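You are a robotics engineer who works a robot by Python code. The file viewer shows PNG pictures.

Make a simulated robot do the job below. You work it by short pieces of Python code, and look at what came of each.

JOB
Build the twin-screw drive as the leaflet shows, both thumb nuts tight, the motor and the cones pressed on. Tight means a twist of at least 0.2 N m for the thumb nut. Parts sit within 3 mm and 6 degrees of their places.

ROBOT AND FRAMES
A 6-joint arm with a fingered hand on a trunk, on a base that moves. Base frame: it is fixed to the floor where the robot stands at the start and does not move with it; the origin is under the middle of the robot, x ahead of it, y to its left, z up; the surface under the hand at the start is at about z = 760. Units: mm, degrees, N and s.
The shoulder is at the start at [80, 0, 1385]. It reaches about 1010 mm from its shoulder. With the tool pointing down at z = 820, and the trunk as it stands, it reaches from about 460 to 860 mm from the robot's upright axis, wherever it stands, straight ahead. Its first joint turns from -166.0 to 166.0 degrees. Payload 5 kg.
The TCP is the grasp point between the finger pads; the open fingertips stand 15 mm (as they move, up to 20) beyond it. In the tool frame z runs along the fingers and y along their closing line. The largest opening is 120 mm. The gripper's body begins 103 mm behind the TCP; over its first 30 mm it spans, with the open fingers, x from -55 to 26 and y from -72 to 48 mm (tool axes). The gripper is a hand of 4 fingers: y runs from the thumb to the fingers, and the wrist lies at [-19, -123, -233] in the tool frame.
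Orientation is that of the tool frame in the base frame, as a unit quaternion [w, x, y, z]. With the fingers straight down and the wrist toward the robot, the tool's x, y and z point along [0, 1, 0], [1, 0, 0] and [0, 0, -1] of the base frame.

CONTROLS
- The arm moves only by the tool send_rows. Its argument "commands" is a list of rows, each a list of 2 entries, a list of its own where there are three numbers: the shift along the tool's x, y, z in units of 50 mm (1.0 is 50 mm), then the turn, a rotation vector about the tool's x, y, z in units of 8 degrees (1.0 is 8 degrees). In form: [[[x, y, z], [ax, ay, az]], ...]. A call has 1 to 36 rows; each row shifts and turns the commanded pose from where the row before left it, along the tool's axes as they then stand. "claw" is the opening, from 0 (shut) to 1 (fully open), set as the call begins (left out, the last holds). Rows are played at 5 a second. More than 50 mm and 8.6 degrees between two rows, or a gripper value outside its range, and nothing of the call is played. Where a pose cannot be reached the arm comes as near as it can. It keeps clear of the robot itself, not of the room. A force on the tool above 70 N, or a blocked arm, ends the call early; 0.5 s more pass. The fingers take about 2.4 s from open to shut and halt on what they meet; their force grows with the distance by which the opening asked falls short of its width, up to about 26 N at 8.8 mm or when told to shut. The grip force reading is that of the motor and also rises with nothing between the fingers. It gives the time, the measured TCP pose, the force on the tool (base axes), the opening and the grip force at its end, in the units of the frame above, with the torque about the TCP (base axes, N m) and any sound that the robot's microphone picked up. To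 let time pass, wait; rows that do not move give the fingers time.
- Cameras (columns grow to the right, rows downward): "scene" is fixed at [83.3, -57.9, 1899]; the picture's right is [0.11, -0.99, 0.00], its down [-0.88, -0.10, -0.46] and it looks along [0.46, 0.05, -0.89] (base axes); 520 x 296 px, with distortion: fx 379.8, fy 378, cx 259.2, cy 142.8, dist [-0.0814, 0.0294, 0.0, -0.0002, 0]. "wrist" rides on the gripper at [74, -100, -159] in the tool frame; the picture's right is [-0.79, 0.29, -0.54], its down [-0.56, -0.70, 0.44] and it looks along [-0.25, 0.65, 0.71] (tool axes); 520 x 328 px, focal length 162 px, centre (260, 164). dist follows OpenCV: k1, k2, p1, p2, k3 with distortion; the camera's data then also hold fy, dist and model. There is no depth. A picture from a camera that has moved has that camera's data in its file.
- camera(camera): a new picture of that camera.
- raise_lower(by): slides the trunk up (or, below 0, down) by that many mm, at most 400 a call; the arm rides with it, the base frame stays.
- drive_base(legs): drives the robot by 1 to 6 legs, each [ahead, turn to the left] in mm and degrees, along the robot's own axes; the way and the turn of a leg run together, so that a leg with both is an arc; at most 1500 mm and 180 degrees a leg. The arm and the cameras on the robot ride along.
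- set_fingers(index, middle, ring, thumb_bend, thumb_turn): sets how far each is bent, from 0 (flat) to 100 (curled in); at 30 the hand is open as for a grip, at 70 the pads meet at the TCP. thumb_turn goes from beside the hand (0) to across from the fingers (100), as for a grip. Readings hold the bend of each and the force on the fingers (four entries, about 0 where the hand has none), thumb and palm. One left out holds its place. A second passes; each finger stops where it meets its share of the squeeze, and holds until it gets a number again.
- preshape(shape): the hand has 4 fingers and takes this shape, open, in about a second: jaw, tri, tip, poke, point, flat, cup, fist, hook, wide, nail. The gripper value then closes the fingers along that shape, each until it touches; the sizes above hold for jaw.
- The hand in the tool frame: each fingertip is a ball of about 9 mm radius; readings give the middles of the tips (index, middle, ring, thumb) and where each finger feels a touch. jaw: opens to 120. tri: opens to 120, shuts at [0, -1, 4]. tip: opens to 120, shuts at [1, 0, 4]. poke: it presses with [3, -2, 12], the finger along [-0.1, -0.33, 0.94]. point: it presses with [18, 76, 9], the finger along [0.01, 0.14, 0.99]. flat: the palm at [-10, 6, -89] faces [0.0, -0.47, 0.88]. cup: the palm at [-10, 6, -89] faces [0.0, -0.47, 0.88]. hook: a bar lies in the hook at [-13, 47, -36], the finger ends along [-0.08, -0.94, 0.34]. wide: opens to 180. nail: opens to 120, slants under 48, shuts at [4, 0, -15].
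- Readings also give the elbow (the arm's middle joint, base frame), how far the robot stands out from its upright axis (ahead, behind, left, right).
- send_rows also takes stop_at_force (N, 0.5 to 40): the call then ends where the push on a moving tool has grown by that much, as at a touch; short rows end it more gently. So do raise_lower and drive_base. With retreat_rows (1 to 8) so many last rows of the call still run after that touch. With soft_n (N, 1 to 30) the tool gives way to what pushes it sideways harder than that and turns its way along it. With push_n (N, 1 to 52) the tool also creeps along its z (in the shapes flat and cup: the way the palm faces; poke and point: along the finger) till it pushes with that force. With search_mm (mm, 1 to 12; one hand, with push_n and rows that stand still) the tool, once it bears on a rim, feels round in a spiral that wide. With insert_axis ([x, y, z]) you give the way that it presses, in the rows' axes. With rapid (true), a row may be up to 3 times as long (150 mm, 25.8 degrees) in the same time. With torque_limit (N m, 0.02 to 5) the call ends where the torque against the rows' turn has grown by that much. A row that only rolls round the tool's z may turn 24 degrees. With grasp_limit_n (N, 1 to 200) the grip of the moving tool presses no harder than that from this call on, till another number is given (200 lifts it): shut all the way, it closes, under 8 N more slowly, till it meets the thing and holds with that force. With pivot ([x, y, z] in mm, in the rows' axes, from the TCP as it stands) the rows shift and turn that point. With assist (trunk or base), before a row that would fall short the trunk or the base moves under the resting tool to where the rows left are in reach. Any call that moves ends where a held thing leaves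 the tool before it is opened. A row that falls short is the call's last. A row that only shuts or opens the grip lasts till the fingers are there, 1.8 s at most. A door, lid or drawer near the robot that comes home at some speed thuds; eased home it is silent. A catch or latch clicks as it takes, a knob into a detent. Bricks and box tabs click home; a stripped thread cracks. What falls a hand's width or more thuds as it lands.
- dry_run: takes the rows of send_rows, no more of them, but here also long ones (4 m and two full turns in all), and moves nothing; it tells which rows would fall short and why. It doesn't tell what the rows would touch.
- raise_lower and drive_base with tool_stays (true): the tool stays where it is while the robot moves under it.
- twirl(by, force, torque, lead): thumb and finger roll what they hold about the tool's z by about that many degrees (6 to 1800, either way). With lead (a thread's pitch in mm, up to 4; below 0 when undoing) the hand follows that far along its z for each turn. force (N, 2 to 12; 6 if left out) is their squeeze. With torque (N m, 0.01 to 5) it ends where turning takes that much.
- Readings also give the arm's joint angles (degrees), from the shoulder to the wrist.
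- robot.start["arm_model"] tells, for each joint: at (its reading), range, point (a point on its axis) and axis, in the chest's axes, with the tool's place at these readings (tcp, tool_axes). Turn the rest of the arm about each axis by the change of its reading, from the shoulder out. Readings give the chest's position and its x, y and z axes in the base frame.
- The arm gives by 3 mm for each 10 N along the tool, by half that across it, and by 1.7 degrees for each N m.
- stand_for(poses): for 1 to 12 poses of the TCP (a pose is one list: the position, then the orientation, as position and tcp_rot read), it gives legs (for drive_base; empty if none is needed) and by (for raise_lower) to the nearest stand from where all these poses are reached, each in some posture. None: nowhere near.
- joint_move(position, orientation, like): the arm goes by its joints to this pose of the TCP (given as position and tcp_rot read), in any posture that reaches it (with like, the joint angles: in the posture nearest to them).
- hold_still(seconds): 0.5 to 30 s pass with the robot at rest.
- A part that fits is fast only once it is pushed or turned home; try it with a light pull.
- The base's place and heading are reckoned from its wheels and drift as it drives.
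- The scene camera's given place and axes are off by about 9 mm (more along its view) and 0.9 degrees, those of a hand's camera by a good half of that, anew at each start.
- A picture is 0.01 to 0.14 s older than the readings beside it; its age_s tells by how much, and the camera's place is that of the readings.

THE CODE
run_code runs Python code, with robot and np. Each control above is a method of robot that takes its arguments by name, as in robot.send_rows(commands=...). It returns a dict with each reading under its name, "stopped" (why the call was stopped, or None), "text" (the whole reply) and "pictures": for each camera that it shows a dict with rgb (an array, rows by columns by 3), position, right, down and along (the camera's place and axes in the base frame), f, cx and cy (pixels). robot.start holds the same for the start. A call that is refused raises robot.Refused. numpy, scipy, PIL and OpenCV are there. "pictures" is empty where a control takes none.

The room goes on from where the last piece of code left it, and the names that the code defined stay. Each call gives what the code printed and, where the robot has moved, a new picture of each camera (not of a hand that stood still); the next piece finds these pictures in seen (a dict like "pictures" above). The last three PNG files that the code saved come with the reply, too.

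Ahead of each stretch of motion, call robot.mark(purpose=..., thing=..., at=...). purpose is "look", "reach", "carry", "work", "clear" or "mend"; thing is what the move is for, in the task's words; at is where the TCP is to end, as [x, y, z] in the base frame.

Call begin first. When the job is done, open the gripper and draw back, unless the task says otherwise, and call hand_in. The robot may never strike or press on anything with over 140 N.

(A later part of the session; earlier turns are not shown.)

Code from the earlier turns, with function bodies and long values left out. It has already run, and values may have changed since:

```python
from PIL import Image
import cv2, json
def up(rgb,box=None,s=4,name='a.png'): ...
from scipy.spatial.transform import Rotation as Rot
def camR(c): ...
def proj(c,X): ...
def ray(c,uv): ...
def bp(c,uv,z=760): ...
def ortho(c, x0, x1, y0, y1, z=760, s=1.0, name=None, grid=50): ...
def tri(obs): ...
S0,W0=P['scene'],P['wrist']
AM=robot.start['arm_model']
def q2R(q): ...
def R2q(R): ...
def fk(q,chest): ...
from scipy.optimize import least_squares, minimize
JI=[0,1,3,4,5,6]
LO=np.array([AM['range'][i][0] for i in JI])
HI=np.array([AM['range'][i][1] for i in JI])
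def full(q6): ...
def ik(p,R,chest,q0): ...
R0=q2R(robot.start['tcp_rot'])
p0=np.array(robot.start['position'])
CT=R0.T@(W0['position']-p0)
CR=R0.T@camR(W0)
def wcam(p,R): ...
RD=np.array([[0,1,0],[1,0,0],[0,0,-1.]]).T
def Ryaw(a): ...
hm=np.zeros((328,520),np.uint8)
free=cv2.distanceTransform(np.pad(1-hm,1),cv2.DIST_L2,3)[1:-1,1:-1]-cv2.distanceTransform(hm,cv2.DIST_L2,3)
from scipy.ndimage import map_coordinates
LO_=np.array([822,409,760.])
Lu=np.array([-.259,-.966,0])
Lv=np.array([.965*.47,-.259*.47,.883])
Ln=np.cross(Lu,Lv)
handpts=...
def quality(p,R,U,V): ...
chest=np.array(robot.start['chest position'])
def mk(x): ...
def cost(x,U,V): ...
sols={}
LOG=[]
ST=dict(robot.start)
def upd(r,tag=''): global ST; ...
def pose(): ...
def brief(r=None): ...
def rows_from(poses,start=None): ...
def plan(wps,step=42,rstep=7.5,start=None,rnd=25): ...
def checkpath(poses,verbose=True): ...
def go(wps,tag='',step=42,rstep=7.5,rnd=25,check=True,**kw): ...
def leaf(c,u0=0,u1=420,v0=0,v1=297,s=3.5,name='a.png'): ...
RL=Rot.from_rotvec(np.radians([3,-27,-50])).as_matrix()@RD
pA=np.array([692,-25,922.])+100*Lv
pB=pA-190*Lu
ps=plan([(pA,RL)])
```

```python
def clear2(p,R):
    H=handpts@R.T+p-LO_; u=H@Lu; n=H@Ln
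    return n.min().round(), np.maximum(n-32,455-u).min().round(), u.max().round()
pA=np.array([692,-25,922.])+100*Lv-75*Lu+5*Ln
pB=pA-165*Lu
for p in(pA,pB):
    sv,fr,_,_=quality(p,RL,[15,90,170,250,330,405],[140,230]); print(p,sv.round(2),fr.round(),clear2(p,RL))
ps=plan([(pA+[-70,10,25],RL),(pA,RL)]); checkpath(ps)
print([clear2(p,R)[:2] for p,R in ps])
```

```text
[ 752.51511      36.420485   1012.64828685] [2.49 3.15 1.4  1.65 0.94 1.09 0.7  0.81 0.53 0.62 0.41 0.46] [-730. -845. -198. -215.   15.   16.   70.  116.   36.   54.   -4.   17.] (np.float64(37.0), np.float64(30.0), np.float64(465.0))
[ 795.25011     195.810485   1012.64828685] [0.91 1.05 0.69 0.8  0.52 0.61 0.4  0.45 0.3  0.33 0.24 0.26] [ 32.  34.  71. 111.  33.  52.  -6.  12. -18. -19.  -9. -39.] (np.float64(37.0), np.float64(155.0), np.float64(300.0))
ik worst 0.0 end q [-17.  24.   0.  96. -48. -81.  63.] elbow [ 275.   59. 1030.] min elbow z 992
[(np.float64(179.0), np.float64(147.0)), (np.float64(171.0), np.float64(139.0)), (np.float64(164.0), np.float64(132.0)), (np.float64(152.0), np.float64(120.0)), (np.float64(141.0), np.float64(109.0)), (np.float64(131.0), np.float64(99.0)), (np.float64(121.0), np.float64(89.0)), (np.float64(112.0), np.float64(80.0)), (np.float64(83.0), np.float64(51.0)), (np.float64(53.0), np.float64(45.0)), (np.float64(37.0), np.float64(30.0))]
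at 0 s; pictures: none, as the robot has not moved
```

```python
robot.mark(purpose='look',thing='twin-screw drive leaflet',at=pA.tolist())
r=go([(pA+[-70,10,25],RL),(pA,RL)],'A',rnd=50)
cA=r['pictures']['wrist']; sA=r['pictures']['scene']
leaf(cA,140,430,70,300,5,'a.png'); up(cA['rgb'],(0,0,300,328),4,'b.png')
print(r['text'])
```

```text
t 2.7 p [ 753.9   35.9 1011.6] ypr [-53.4 -22.2  14.2] F [0.7, -0.4, 1.2] M [0.0, -0.02, 0.01] w 119.8 gf 0.0 stop None
Traceback (most recent call last):
  File "code10", line 4, in <module>
    cA=r['pictures']['wrist']; sA=r['pictures']['scene']
       ~~~~~~~~~~~~~^^^^^^^^^
KeyError: 'wrist'
at 3 s; pictures: scene, wrist
```

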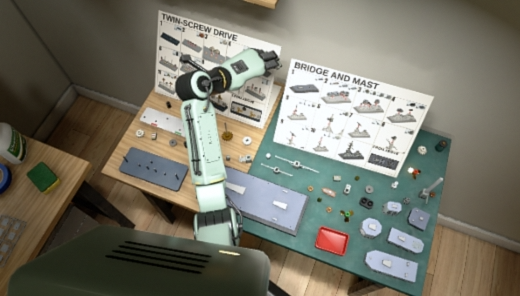

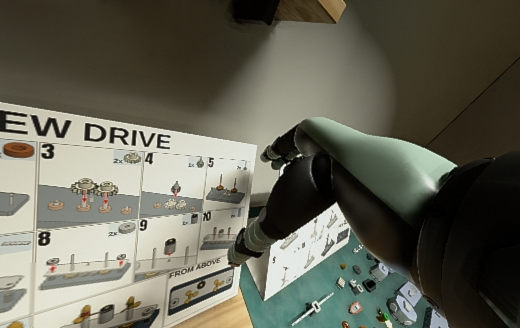

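```python
print(r['text']); print(seen.keys())
def snap(cam='wrist',n=4):
    cs=[robot.camera(camera=cam) for _ in range(n)]
    c=dict(cs[-1]['pictures'][cam]); c['rgb']=np.mean([x['pictures'][cam]['rgb'] for x in cs],0)
    c['tp']=np.array(ST['position'],float); c['tR']=q2R(ST['tcp_rot']); c['tips']=np.array(ST['fingertips'])
    return c
x=robot.camera(camera='wrist'); print(x['text'], x.keys())
cA=snap(); sA=snap('scene')
print({k:v for k,v in cA.items() if k!='rgb'}); print({k:v for k,v in sA.items() if k!='rgb'})
print(np.std(cA['rgb']-seen['wrist']['rgb']))
leaf(cA,120,430,0,300,4.5,'a.png'); up(cA['rgb'],(0,120,270,328),6,'b.png')
ortho(sA,250,800,-650,0,s=2.2,name='c.png')
```

```text
time: 2.7
position: [753.9, 35.9, 1011.6]
tcp_rot: [0.143, 0.917, 0.328, 0.175]
ft_force: [0.7, -0.4, 1.2]
moment: [0.0, -0.02, 0.01]
grip_width: 119.8
finger_force: 0.0
shape: jaw
bend: [30.0, 30.0, 30.0, 30.0, 97.0]
finger forces: [0.0, 0.1, 0.0, 0.1, 0.0, 0.0]
fingertips: [[7.8, 67.5, 3.4], [-12.9, 68.5, 4.9], [-35.8, 69.7, 0.1], [-0.2, -70.0, 2.0]]
joint angles: [-16.7, 24.7, 0.0, 95.7, -47.9, -80.8, 62.4]
elbow: [273.8, 59.5, 1031.5]
joints allow a turn about the tool's z of: [70.0, -180.0]
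trunk travel left (down, up): [-664.0, 176.0]
robot x, y, heading: [-0.8, 0.2, -0.1]
stands out: [815.0, 296.0, 338.0, 338.0]
chest position: [0.4, -0.0, 1384.3]
chest axes: [[1.0, 0.0001, -0.0001], [-0.0001, 1.0, -0.0001], [0.0001, 0.0001, 1.0]]
dict_keys(['scene', 'wrist'])
taken dict_keys(['stopped', 'text', 'taken', 'pictures'])
{'position': array([ 687. ,  183.3, 1130.7]), 'right': array([-0.6359, -0.6499,  0.4162]), 'down': array([-0.6083,  0.0903, -0.7885]), 'along': array([ 0.4749, -0.7546, -0.4528]), 'f': 161.6, 'cx': 260.0, 'cy': 164.0, 'age_s': 0.093, 'tp': array([ 753.9,   35.9, 1011.6]), 'tR': array([[ 0.72345673,  0.55175194,  0.41494597],
       [ 0.65189731, -0.74381795, -0.14752883],
       [ 0.22724494,  0.37723289, -0.89780571]]), 'tips': array([[  7.8,  67.5,   3.4],
       [-12.9,  68.5,   4.9],
       [-35.8,  69.7,   0.1],
       [ -0.2, -70. ,   2. ]])}
{'position': array([  83.3,  -57.9, 1899. ]), 'right': array([ 0.1078, -0.9942,  0.    ]), 'down': array([-0.8826, -0.0957, -0.4604]), 'along': array([ 0.4577,  0.0496, -0.8877]), 'f': 379.8, 'cx': 259.2, 'cy': 142.8, 'fy': 378.0, 'dist': array([-0.0814,  0.0294,  0.    , -0.0002,  0.    ]), 'model': 'radial', 'age_s': 0.07, 'tp': array([ 753.9,   35.9, 1011.6]), 'tR': array([[ 0.72345673,  0.55175194,  0.41494597],
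       [ 0.65189731, -0.74381795, -0.14752883],
       [ 0.22724494,  0.37723289, -0.89780571]]), 'tips': array([[  7.8,  67.5,   3.4],
       [-12.9,  68.5,   4.9],
       [-35.8,  69.7,   0.1],
       [ -0.2, -70. ,   2. ]])}
1.947335709217406
at 3 s; pictures: a.png, b.png, c.png
```

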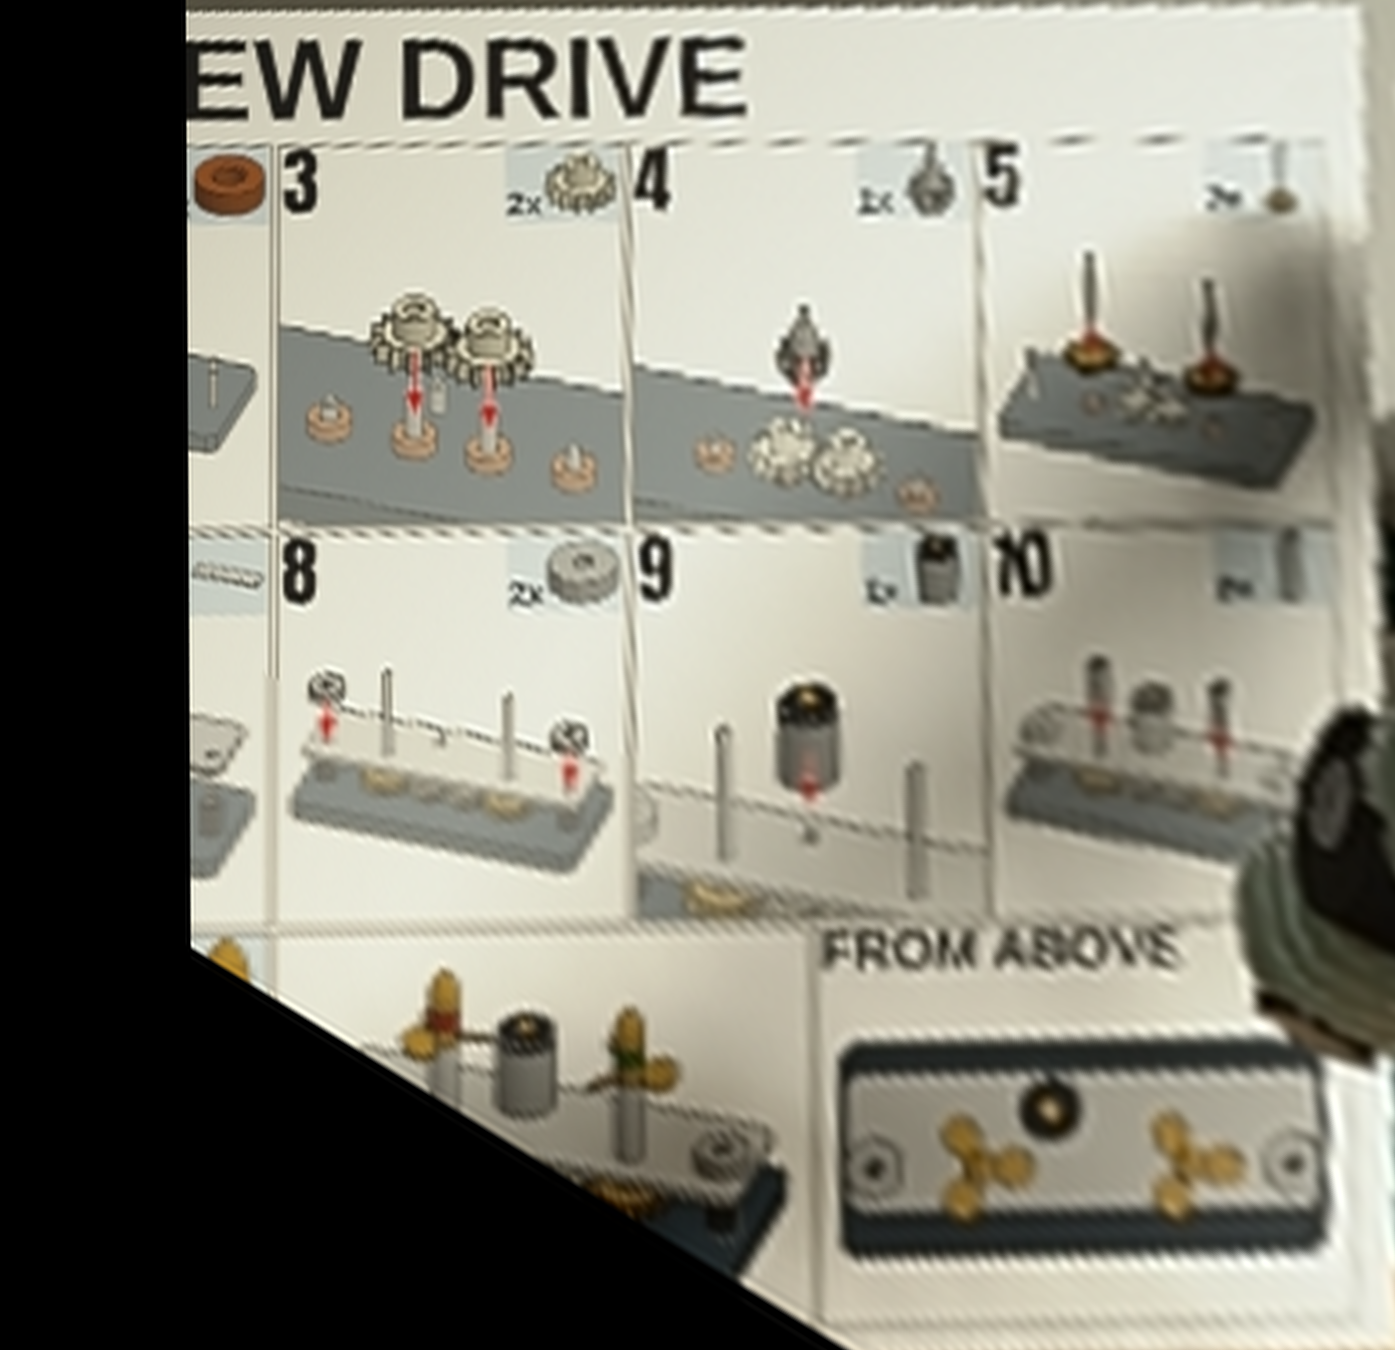

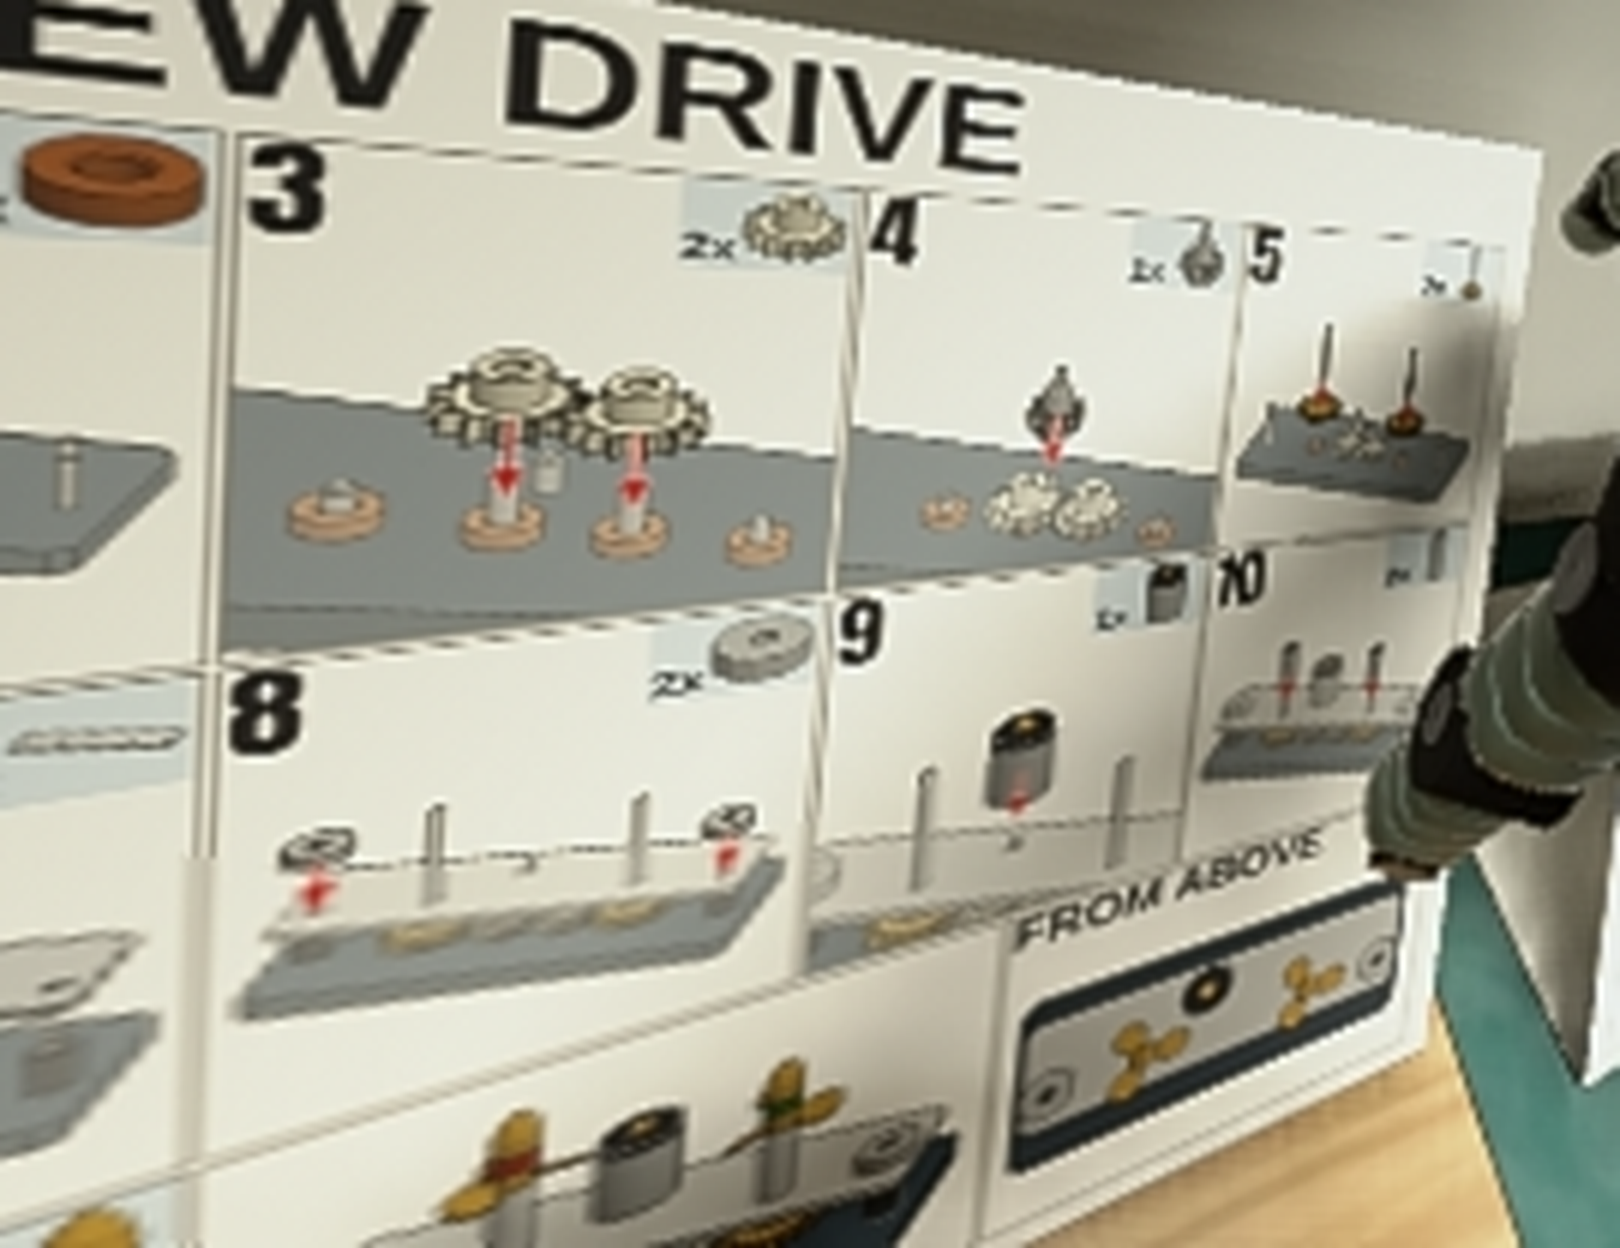

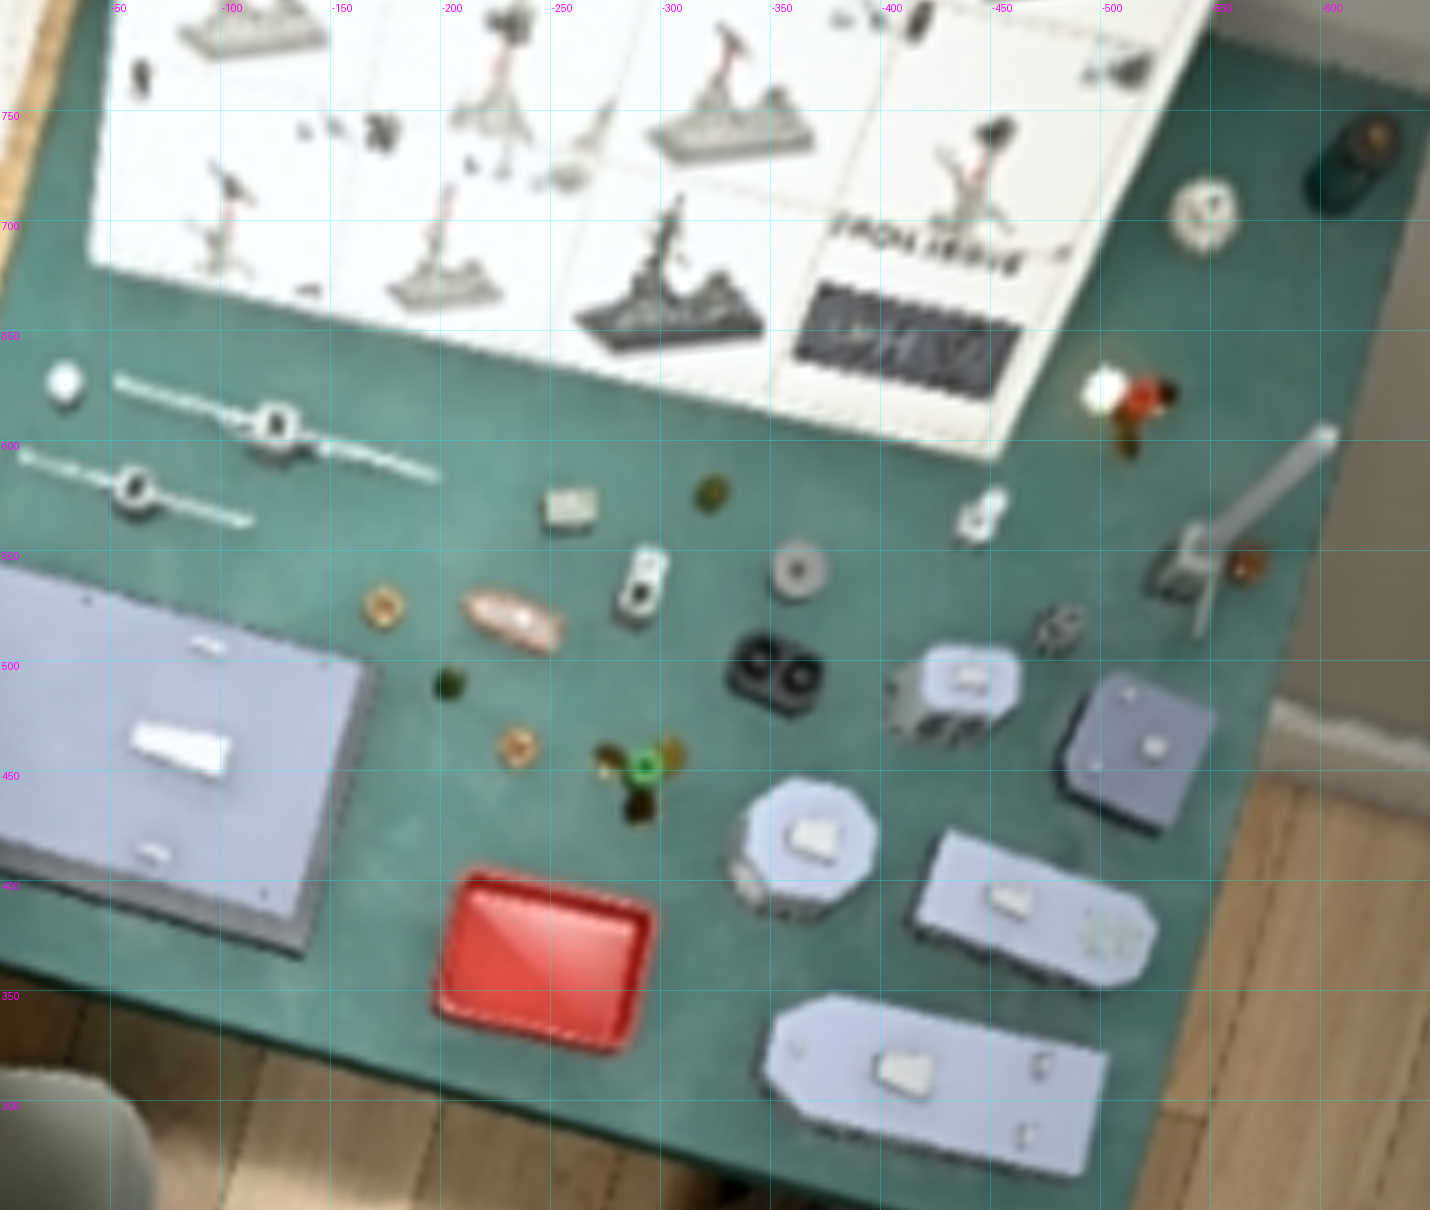

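```python
pB=pA-175*Lu-60*Lv
print(pB,clear2(pB,RL))
robot.mark(purpose='look',thing='twin-screw drive leaflet',at=pB.tolist())
r=go([(pB,RL)],'B')
cB=snap(); sB=snap('scene')
leaf(cB,-30,280,0,300,4.5,'a.png'); up(cB['rgb'],(0,60,270,328),5,'b.png')
```

```text
[770.62711    212.774285   959.66828685] (np.float64(37.0), np.float64(165.0), np.float64(290.0))
t 4.3 p [772.1 212.4 960.9] ypr [-54.1 -22.5  14.9] F [-0.4, 0.1, 0.5] M [0.02, 0.0, 0.03] w 119.8 gf 0.0 stop None
at 4 s; pictures: scene, wrist, a.png, b.png
```

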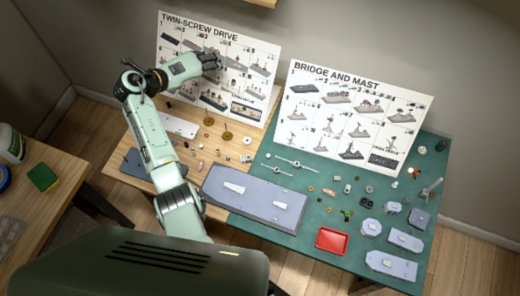

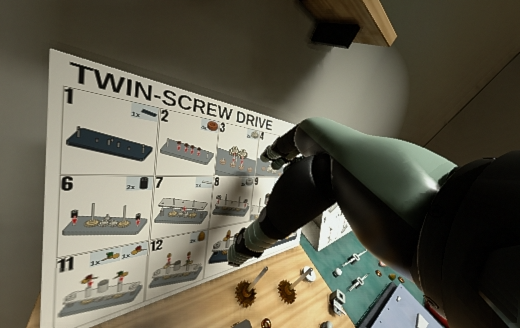

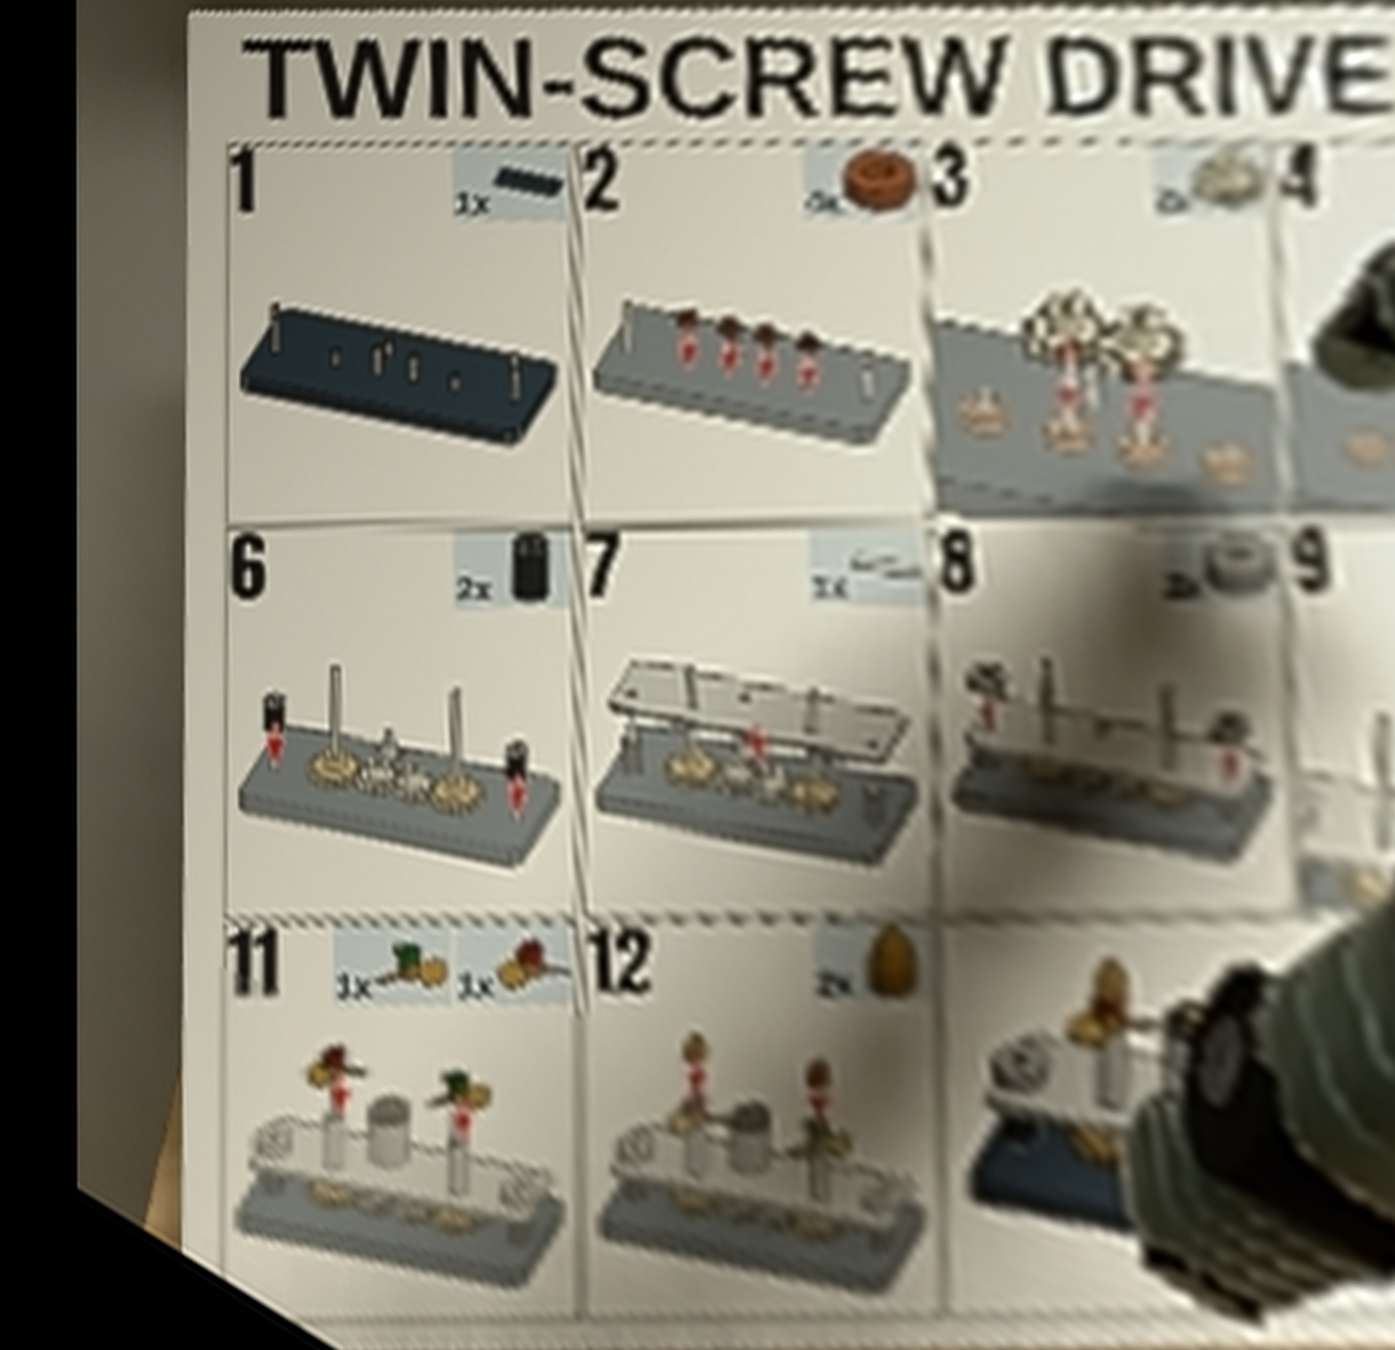

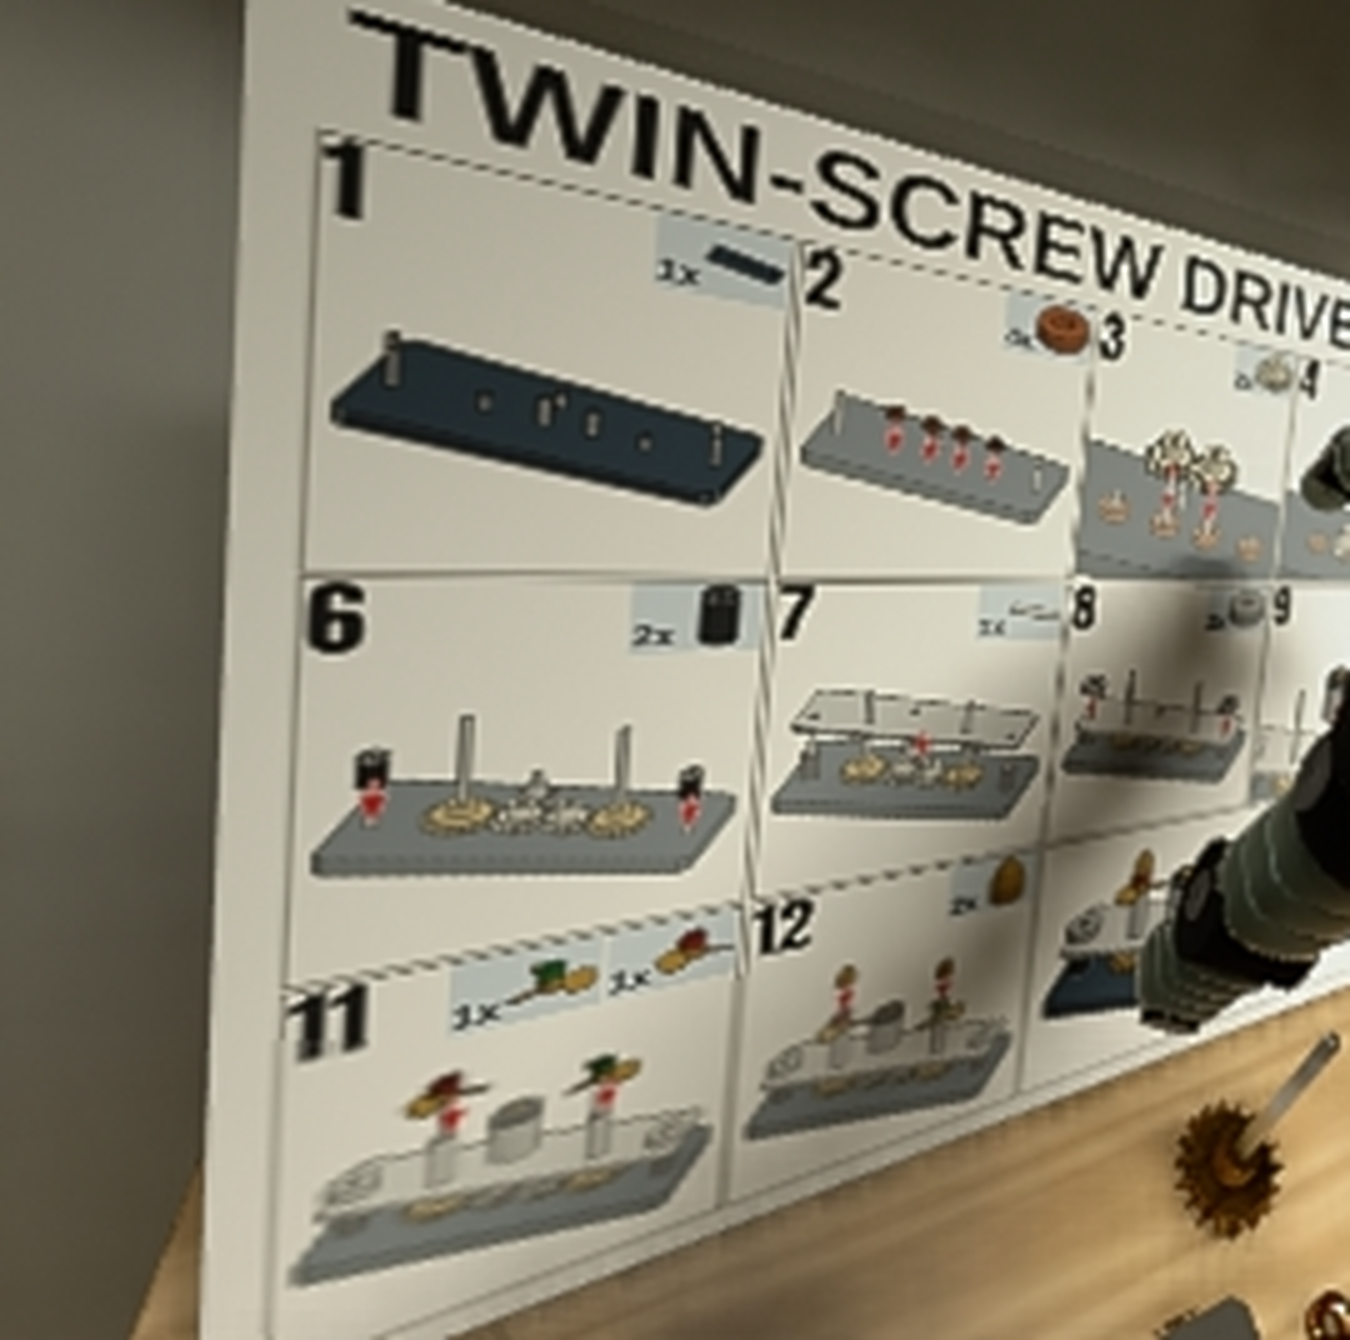

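```python
W0=dict(W0); W0['tp']=p0; W0['tR']=R0; W0['tips']=np.array(robot.start['fingertips'])
for c in (W0,cA,cB):
    print(c['tR'].T@(c['position']-c['tp']), np.degrees(Rot.from_matrix(CR.T@c['tR'].T@camR(c)).as_rotvec()).round(3))
for tag,r in [('s',robot.start)]+LOG:
    p,R,_=fk(r['joint angles'],np.array(r['chest position'])); print(tag,(p-r['position']).round(1),np.degrees(Rot.from_matrix(R@q2R(r['tcp_rot']).T).as_rotvec()).round(2))
parts=dict(w1=(670,188),w2=(515,-173),w3=(452,-235),w4=(535,-565),id1=(655,420),id2=(695,-547),pin=(505,-480),sh1=(725,190),sp1=(770,342),nut2=(535,-362),motor=(705,-605),red=(610,-515),green=(445,-290),plate=(525,340),studL=(545,432),studR=(500,250))
for dz in (0,-150,-300):
    ch=np.array([0,0,1384.3+dz]); print('trunk',dz)
    for n,(x,y) in parts.items():
        s=''
        for yaw in range(-120,91,15):
            az=np.degrees(np.arctan2(y,x))
            q,e=ik(np.array([x,y,775.]),Ryaw(yaw),ch,[-az,30,0,90,0,-80,-(yaw-az)])
            s+=('%5d'%yaw if e<.5 else '    .')
        print('%6s'%n,s)
```

```text
[  74.62073826 -100.83778522 -156.2238986 ] [-0.  0. -0.]
[  74.75528104 -101.62253401 -156.43429464] [ 0.02  -0.108 -0.073]
[  74.73045993 -101.16474199 -157.99146602] [-0.074  0.018  0.003]
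s [ 0.3 -1.2 -1.2] [-0.13  0.12 -0.09]
A [ 1.4 -0.2 -0.6] [ 0.02 -0.04 -0.05]
B [ 0.9  0.4 -0. ] [ 0.05 -0.01  0.03]
trunk 0
    w1     .    .  -90  -75  -60  -45  -30  -15    0   15   30   45   60   75   90
    w2  -120 -105  -90  -75  -60  -45  -30  -15    0   15   30   45   60   75   90
    w3  -120 -105  -90  -75  -60  -45  -30  -15    0   15   30   45   60   75    .
    w4     . -105  -90  -75  -60  -45  -30  -15    .    .    .    .    .    .    .
   id1     .    .    .    .    .    .    .  -15    0   15   30   45   60   75    .
   id2     .    .    .    .    .    .    .    .    .    .    .    .    .    .    .
   pin  -120 -105  -90  -75  -60  -45  -30  -15    0   15   30    .    .    .    .
   sh1     .    .    .    .  -60  -45  -30  -15    0   15   30   45   60   75    .
   sp1     .    .    .    .    .    .    .    .    .   15   30    .    .    .    .
  nut2  -120 -105  -90  -75  -60  -45  -30  -15    0   15   30   45   60    .    .
 motor     .    .    .    .    .    .    .    .    .    .    .    .    .    .    .
   red     .    .  -90  -75  -60  -45  -30  -15    .    .    .    .    .    .    .
 green  -120 -105  -90  -75  -60  -45  -30  -15    0   15   30   45   60   75    .
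 plate     .    .  -90  -75  -60  -45  -30  -15    0   15   30   45   60   75   90
 studL     .    .    .    .    .  -45  -30  -15    0   15   30   45   60   75   90
 studR     .    .    .  -75  -60  -45  -30  -15    0   15   30   45   60   75   90
trunk -150
    w1     .    .    .  -75  -60  -45  -30  -15    0   15   30   45   60   75   90
    w2     .    .  -90  -75  -60  -45  -30  -15    0   15   30   45    .    .    .
    w3     .    .  -90  -75  -60  -45  -30  -15    0   15   30    .    .    .    .
    w4  -120 -105  -90  -75  -60  -45  -30  -15    0   15    .    .    .    .    .
   id1     .    .    .    .  -60  -45  -30  -15    0   15   30   45   60   75   90
   id2     .    .    .  -75  -60  -45  -30    .    .    .    .    .    .    .    .
   pin  -120 -105  -90  -75  -60  -45  -30  -15    0   15   30   45   60    .    .
   sh1     .    .  -90  -75  -60  -45  -30  -15    0   15   30   45   60   75   90
   sp1     .    .    .    .    .    .  -30  -15    0   15   30   45   60   75    .
  nut2  -120 -105  -90  -75  -60  -45  -30  -15    0   15   30   45   60    .    .
 motor     .    .    .    .    .    .    .    .    .    .    .    .    .    .    .
   red  -120 -105  -90  -75  -60  -45  -30  -15    0   15    .    .    .    .    .
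 green     . -105  -90  -75  -60  -45  -30  -15    0   15   30    .    .    .    .
 plate     .    .    .    .    .  -45  -30  -15    0   15   30   45   60   75   90
 studL     .    .  -90    .  -60  -45  -30  -15    0   15   30   45   60   75   90
 studR     .    .    .    .    .    .  -30  -15    0   15   30   45   60   75   90
trunk -300
    w1     .    .    .    .    .    .  -30  -15    0   15   30   45   60   75    .
    w2     .    .    .    .    .    .    .    .    .    .    .    .    .    .    .
    w3     .    .    .    .    .    .    .    .    .    .    .    .    .    .    .
    w4  -120 -105  -90  -75  -60  -45  -30  -15    0   15   30    .    .    .    .
   id1     .    .    .    .  -60  -45  -30  -15    0   15   30   45   60   75   90
   id2     .    .  -90  -75  -60  -45  -30  -15    .    .    .    .    .    .    .
   pin     . -105  -90  -75  -60  -45  -30  -15    0   15    .    .    .    .    .
   sh1     .    .    .    .    .  -45  -30  -15    0   15   30   45   60   75   90
   sp1     .    .    .    .    .  -45  -30  -15    0   15   30   45   60   75   90
  nut2     .    .    .  -75  -60  -45  -30  -15    0   15    .    .    .    .    .
 motor     .    .    .    .  -60  -45    .    .    .    .    .    .    .    .    .
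   red  -120 -105  -90  -75  -60  -45  -30  -15    0   15   30    .    .    .    .
 green     .    .    .    .    .    .    .    .    .    .    .    .    .    .    .
 plate     .    .    .    .    .    .    .    .    0   15   30   45   60   75    .
 studL     .    .    .    .    .    .    .  -15    0   15   30   45   60   75   90
 studR     .    .    .    .    .    .    .    .    .    .    .    .    .    .    .
at 4 s; pictures: none, as the robot has not moved
```

```python
robot.mark(purpose='reach',thing='washer',at=[670,188,780])
r=upd(robot.preshape(shape='nail'),'nail'); print(r['text'])
cB2=snap()
print(cB2['position'],cB['position'])
up(cB2['rgb'],(180,80,420,300),5,'a.png'); up(snap('scene')['rgb'],(110,20,260,130),7,'b.png')
```

```text
time: 5.2
position: [771.8, 212.0, 960.7]
tcp_rot: [0.144, 0.918, 0.324, 0.18]
ft_force: [-0.8, 0.5, -1.1]
moment: [-0.01, -0.03, 0.02]
grip_width: 113.0
finger_force: 0.0
shape: nail
bend: [31.0, 92.0, 92.0, 30.0, 97.0]
finger forces: [0.1, 0.0, 0.1, 0.0, 0.0, 0.0]
fingertips: [[0.7, 68.5, 2.8], [-11.7, -4.4, -53.5], [-32.5, -8.4, -58.9], [-0.2, -70.0, 2.0]]
joint angles: [-32.4, 35.3, 0.0, 68.2, -57.5, -82.1, 85.5]
elbow: [306.0, 144.3, 1072.4]
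trunk travel left (down, up): [-664.0, 176.0]
robot x, y, heading: [-0.8, 0.2, -0.1]
stands out: [826.0, 296.0, 392.0, 338.0]
chest position: [0.4, 0.1, 1384.3]
chest axes: [[1.0, 0.0, -0.0001], [0.0, 1.0, -0.0002], [0.0001, 0.0002, 1.0]]
[ 705.4  359.3 1079.9] [ 704.1  359.9 1080.9]
at 7 s; pictures: scene, wrist, a.png, b.png
```

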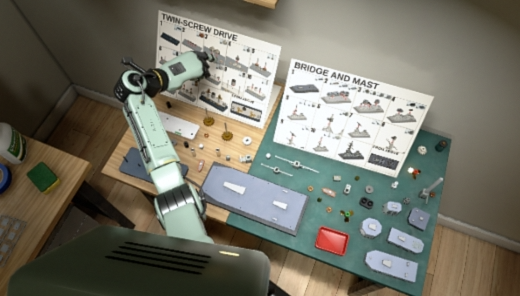

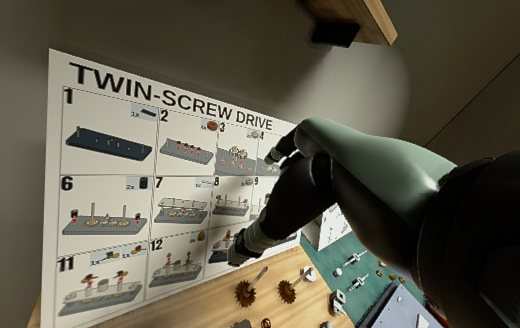

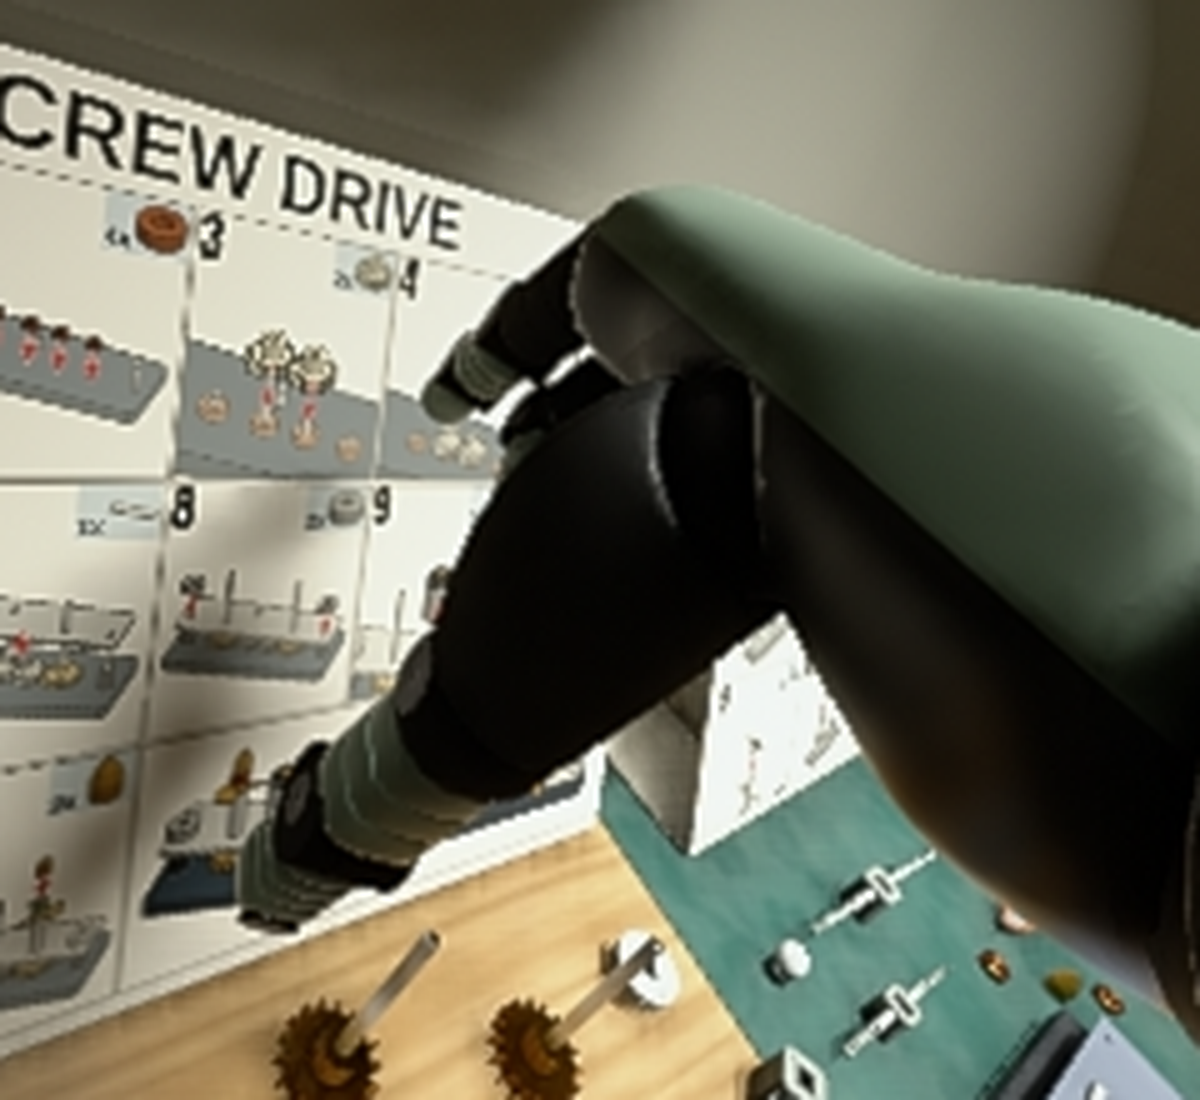

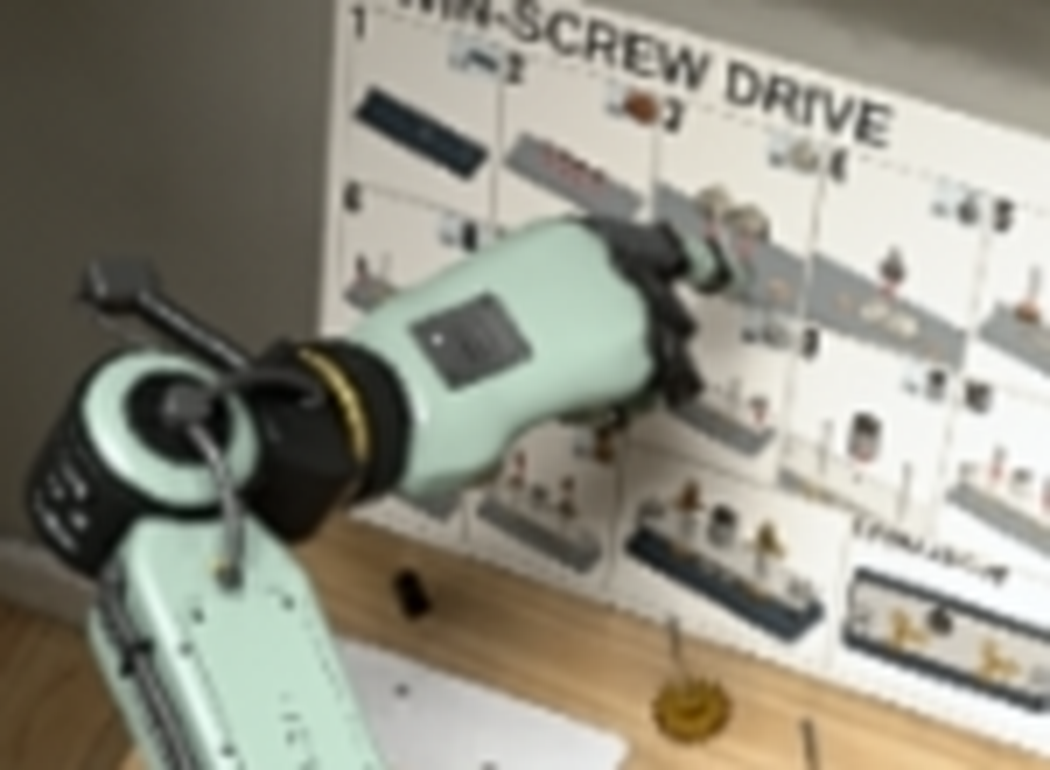

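```python
pC=np.array([665,190,865.]); RC=Ryaw(-30)
ps=plan([(pC,RC)]); checkpath(ps)
robot.mark(purpose='reach',thing='washer',at=pC.tolist())
r=go([(pC,RC)],'C',step=25,rstep=5,claw=26/120)
print(r['text'])
cC=snap(); sC=snap('scene')
print(robot.camera(camera='wrist')['text'])
up(cC['rgb'],(100,100,360,328),5.5,'a.png'); up(sC['rgb'],(110,40,260,190),7,'b.png')
ortho(cC,500,850,0,450,s=3.3,name='c.png')
```

```text
ik worst 0.0 end q [-27.  22.   0.  87. -30. -87.  52.] elbow [ 250.   85. 1022.] min elbow z 1022
t 9.1 p [664.9 188.8 863.5] ypr [-29.9   0.2  -0.1] F [0.0, 0.2, 0.1] M [0.02, -0.02, -0.01] w 28.0 gf 0.0 stop None
time: 9.1
position: [664.9, 188.8, 863.5]
tcp_rot: [-0.001, 0.866, 0.501, -0.002]
ft_force: [0.0, 0.2, 0.1]
moment: [0.02, -0.02, -0.01]
grip_width: 28.0
finger_force: 0.0
shape: nail
bend: [71.0, 93.0, 95.0, 48.0, 100.0]
finger forces: [0.0, 0.0, 0.0, 0.0, 0.0, 0.1]
fingertips: [[3.9, 21.9, -15.1], [-12.6, -3.9, -55.8], [-32.8, -8.1, -65.6], [2.6, -23.7, -16.2]]
joint angles: [-26.5, 22.3, 0.0, 86.9, -30.0, -87.2, 51.9]
elbow: [247.7, 84.6, 1023.4]
joints allow a turn about the tool's z of: [80.0, -160.0]
trunk travel left (down, up): [-664.0, 176.0]
robot x, y, heading: [-0.8, 0.2, -0.1]
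stands out: [734.0, 296.0, 338.0, 338.0]
chest position: [0.2, -0.1, 1384.3]
chest axes: [[1.0, 0.0, 0.0001], [0.0, 1.0, 0.0], [-0.0001, 0.0, 1.0]]
taken
at 9 s; pictures: scene, wrist, a.png, b.png, c.png
```

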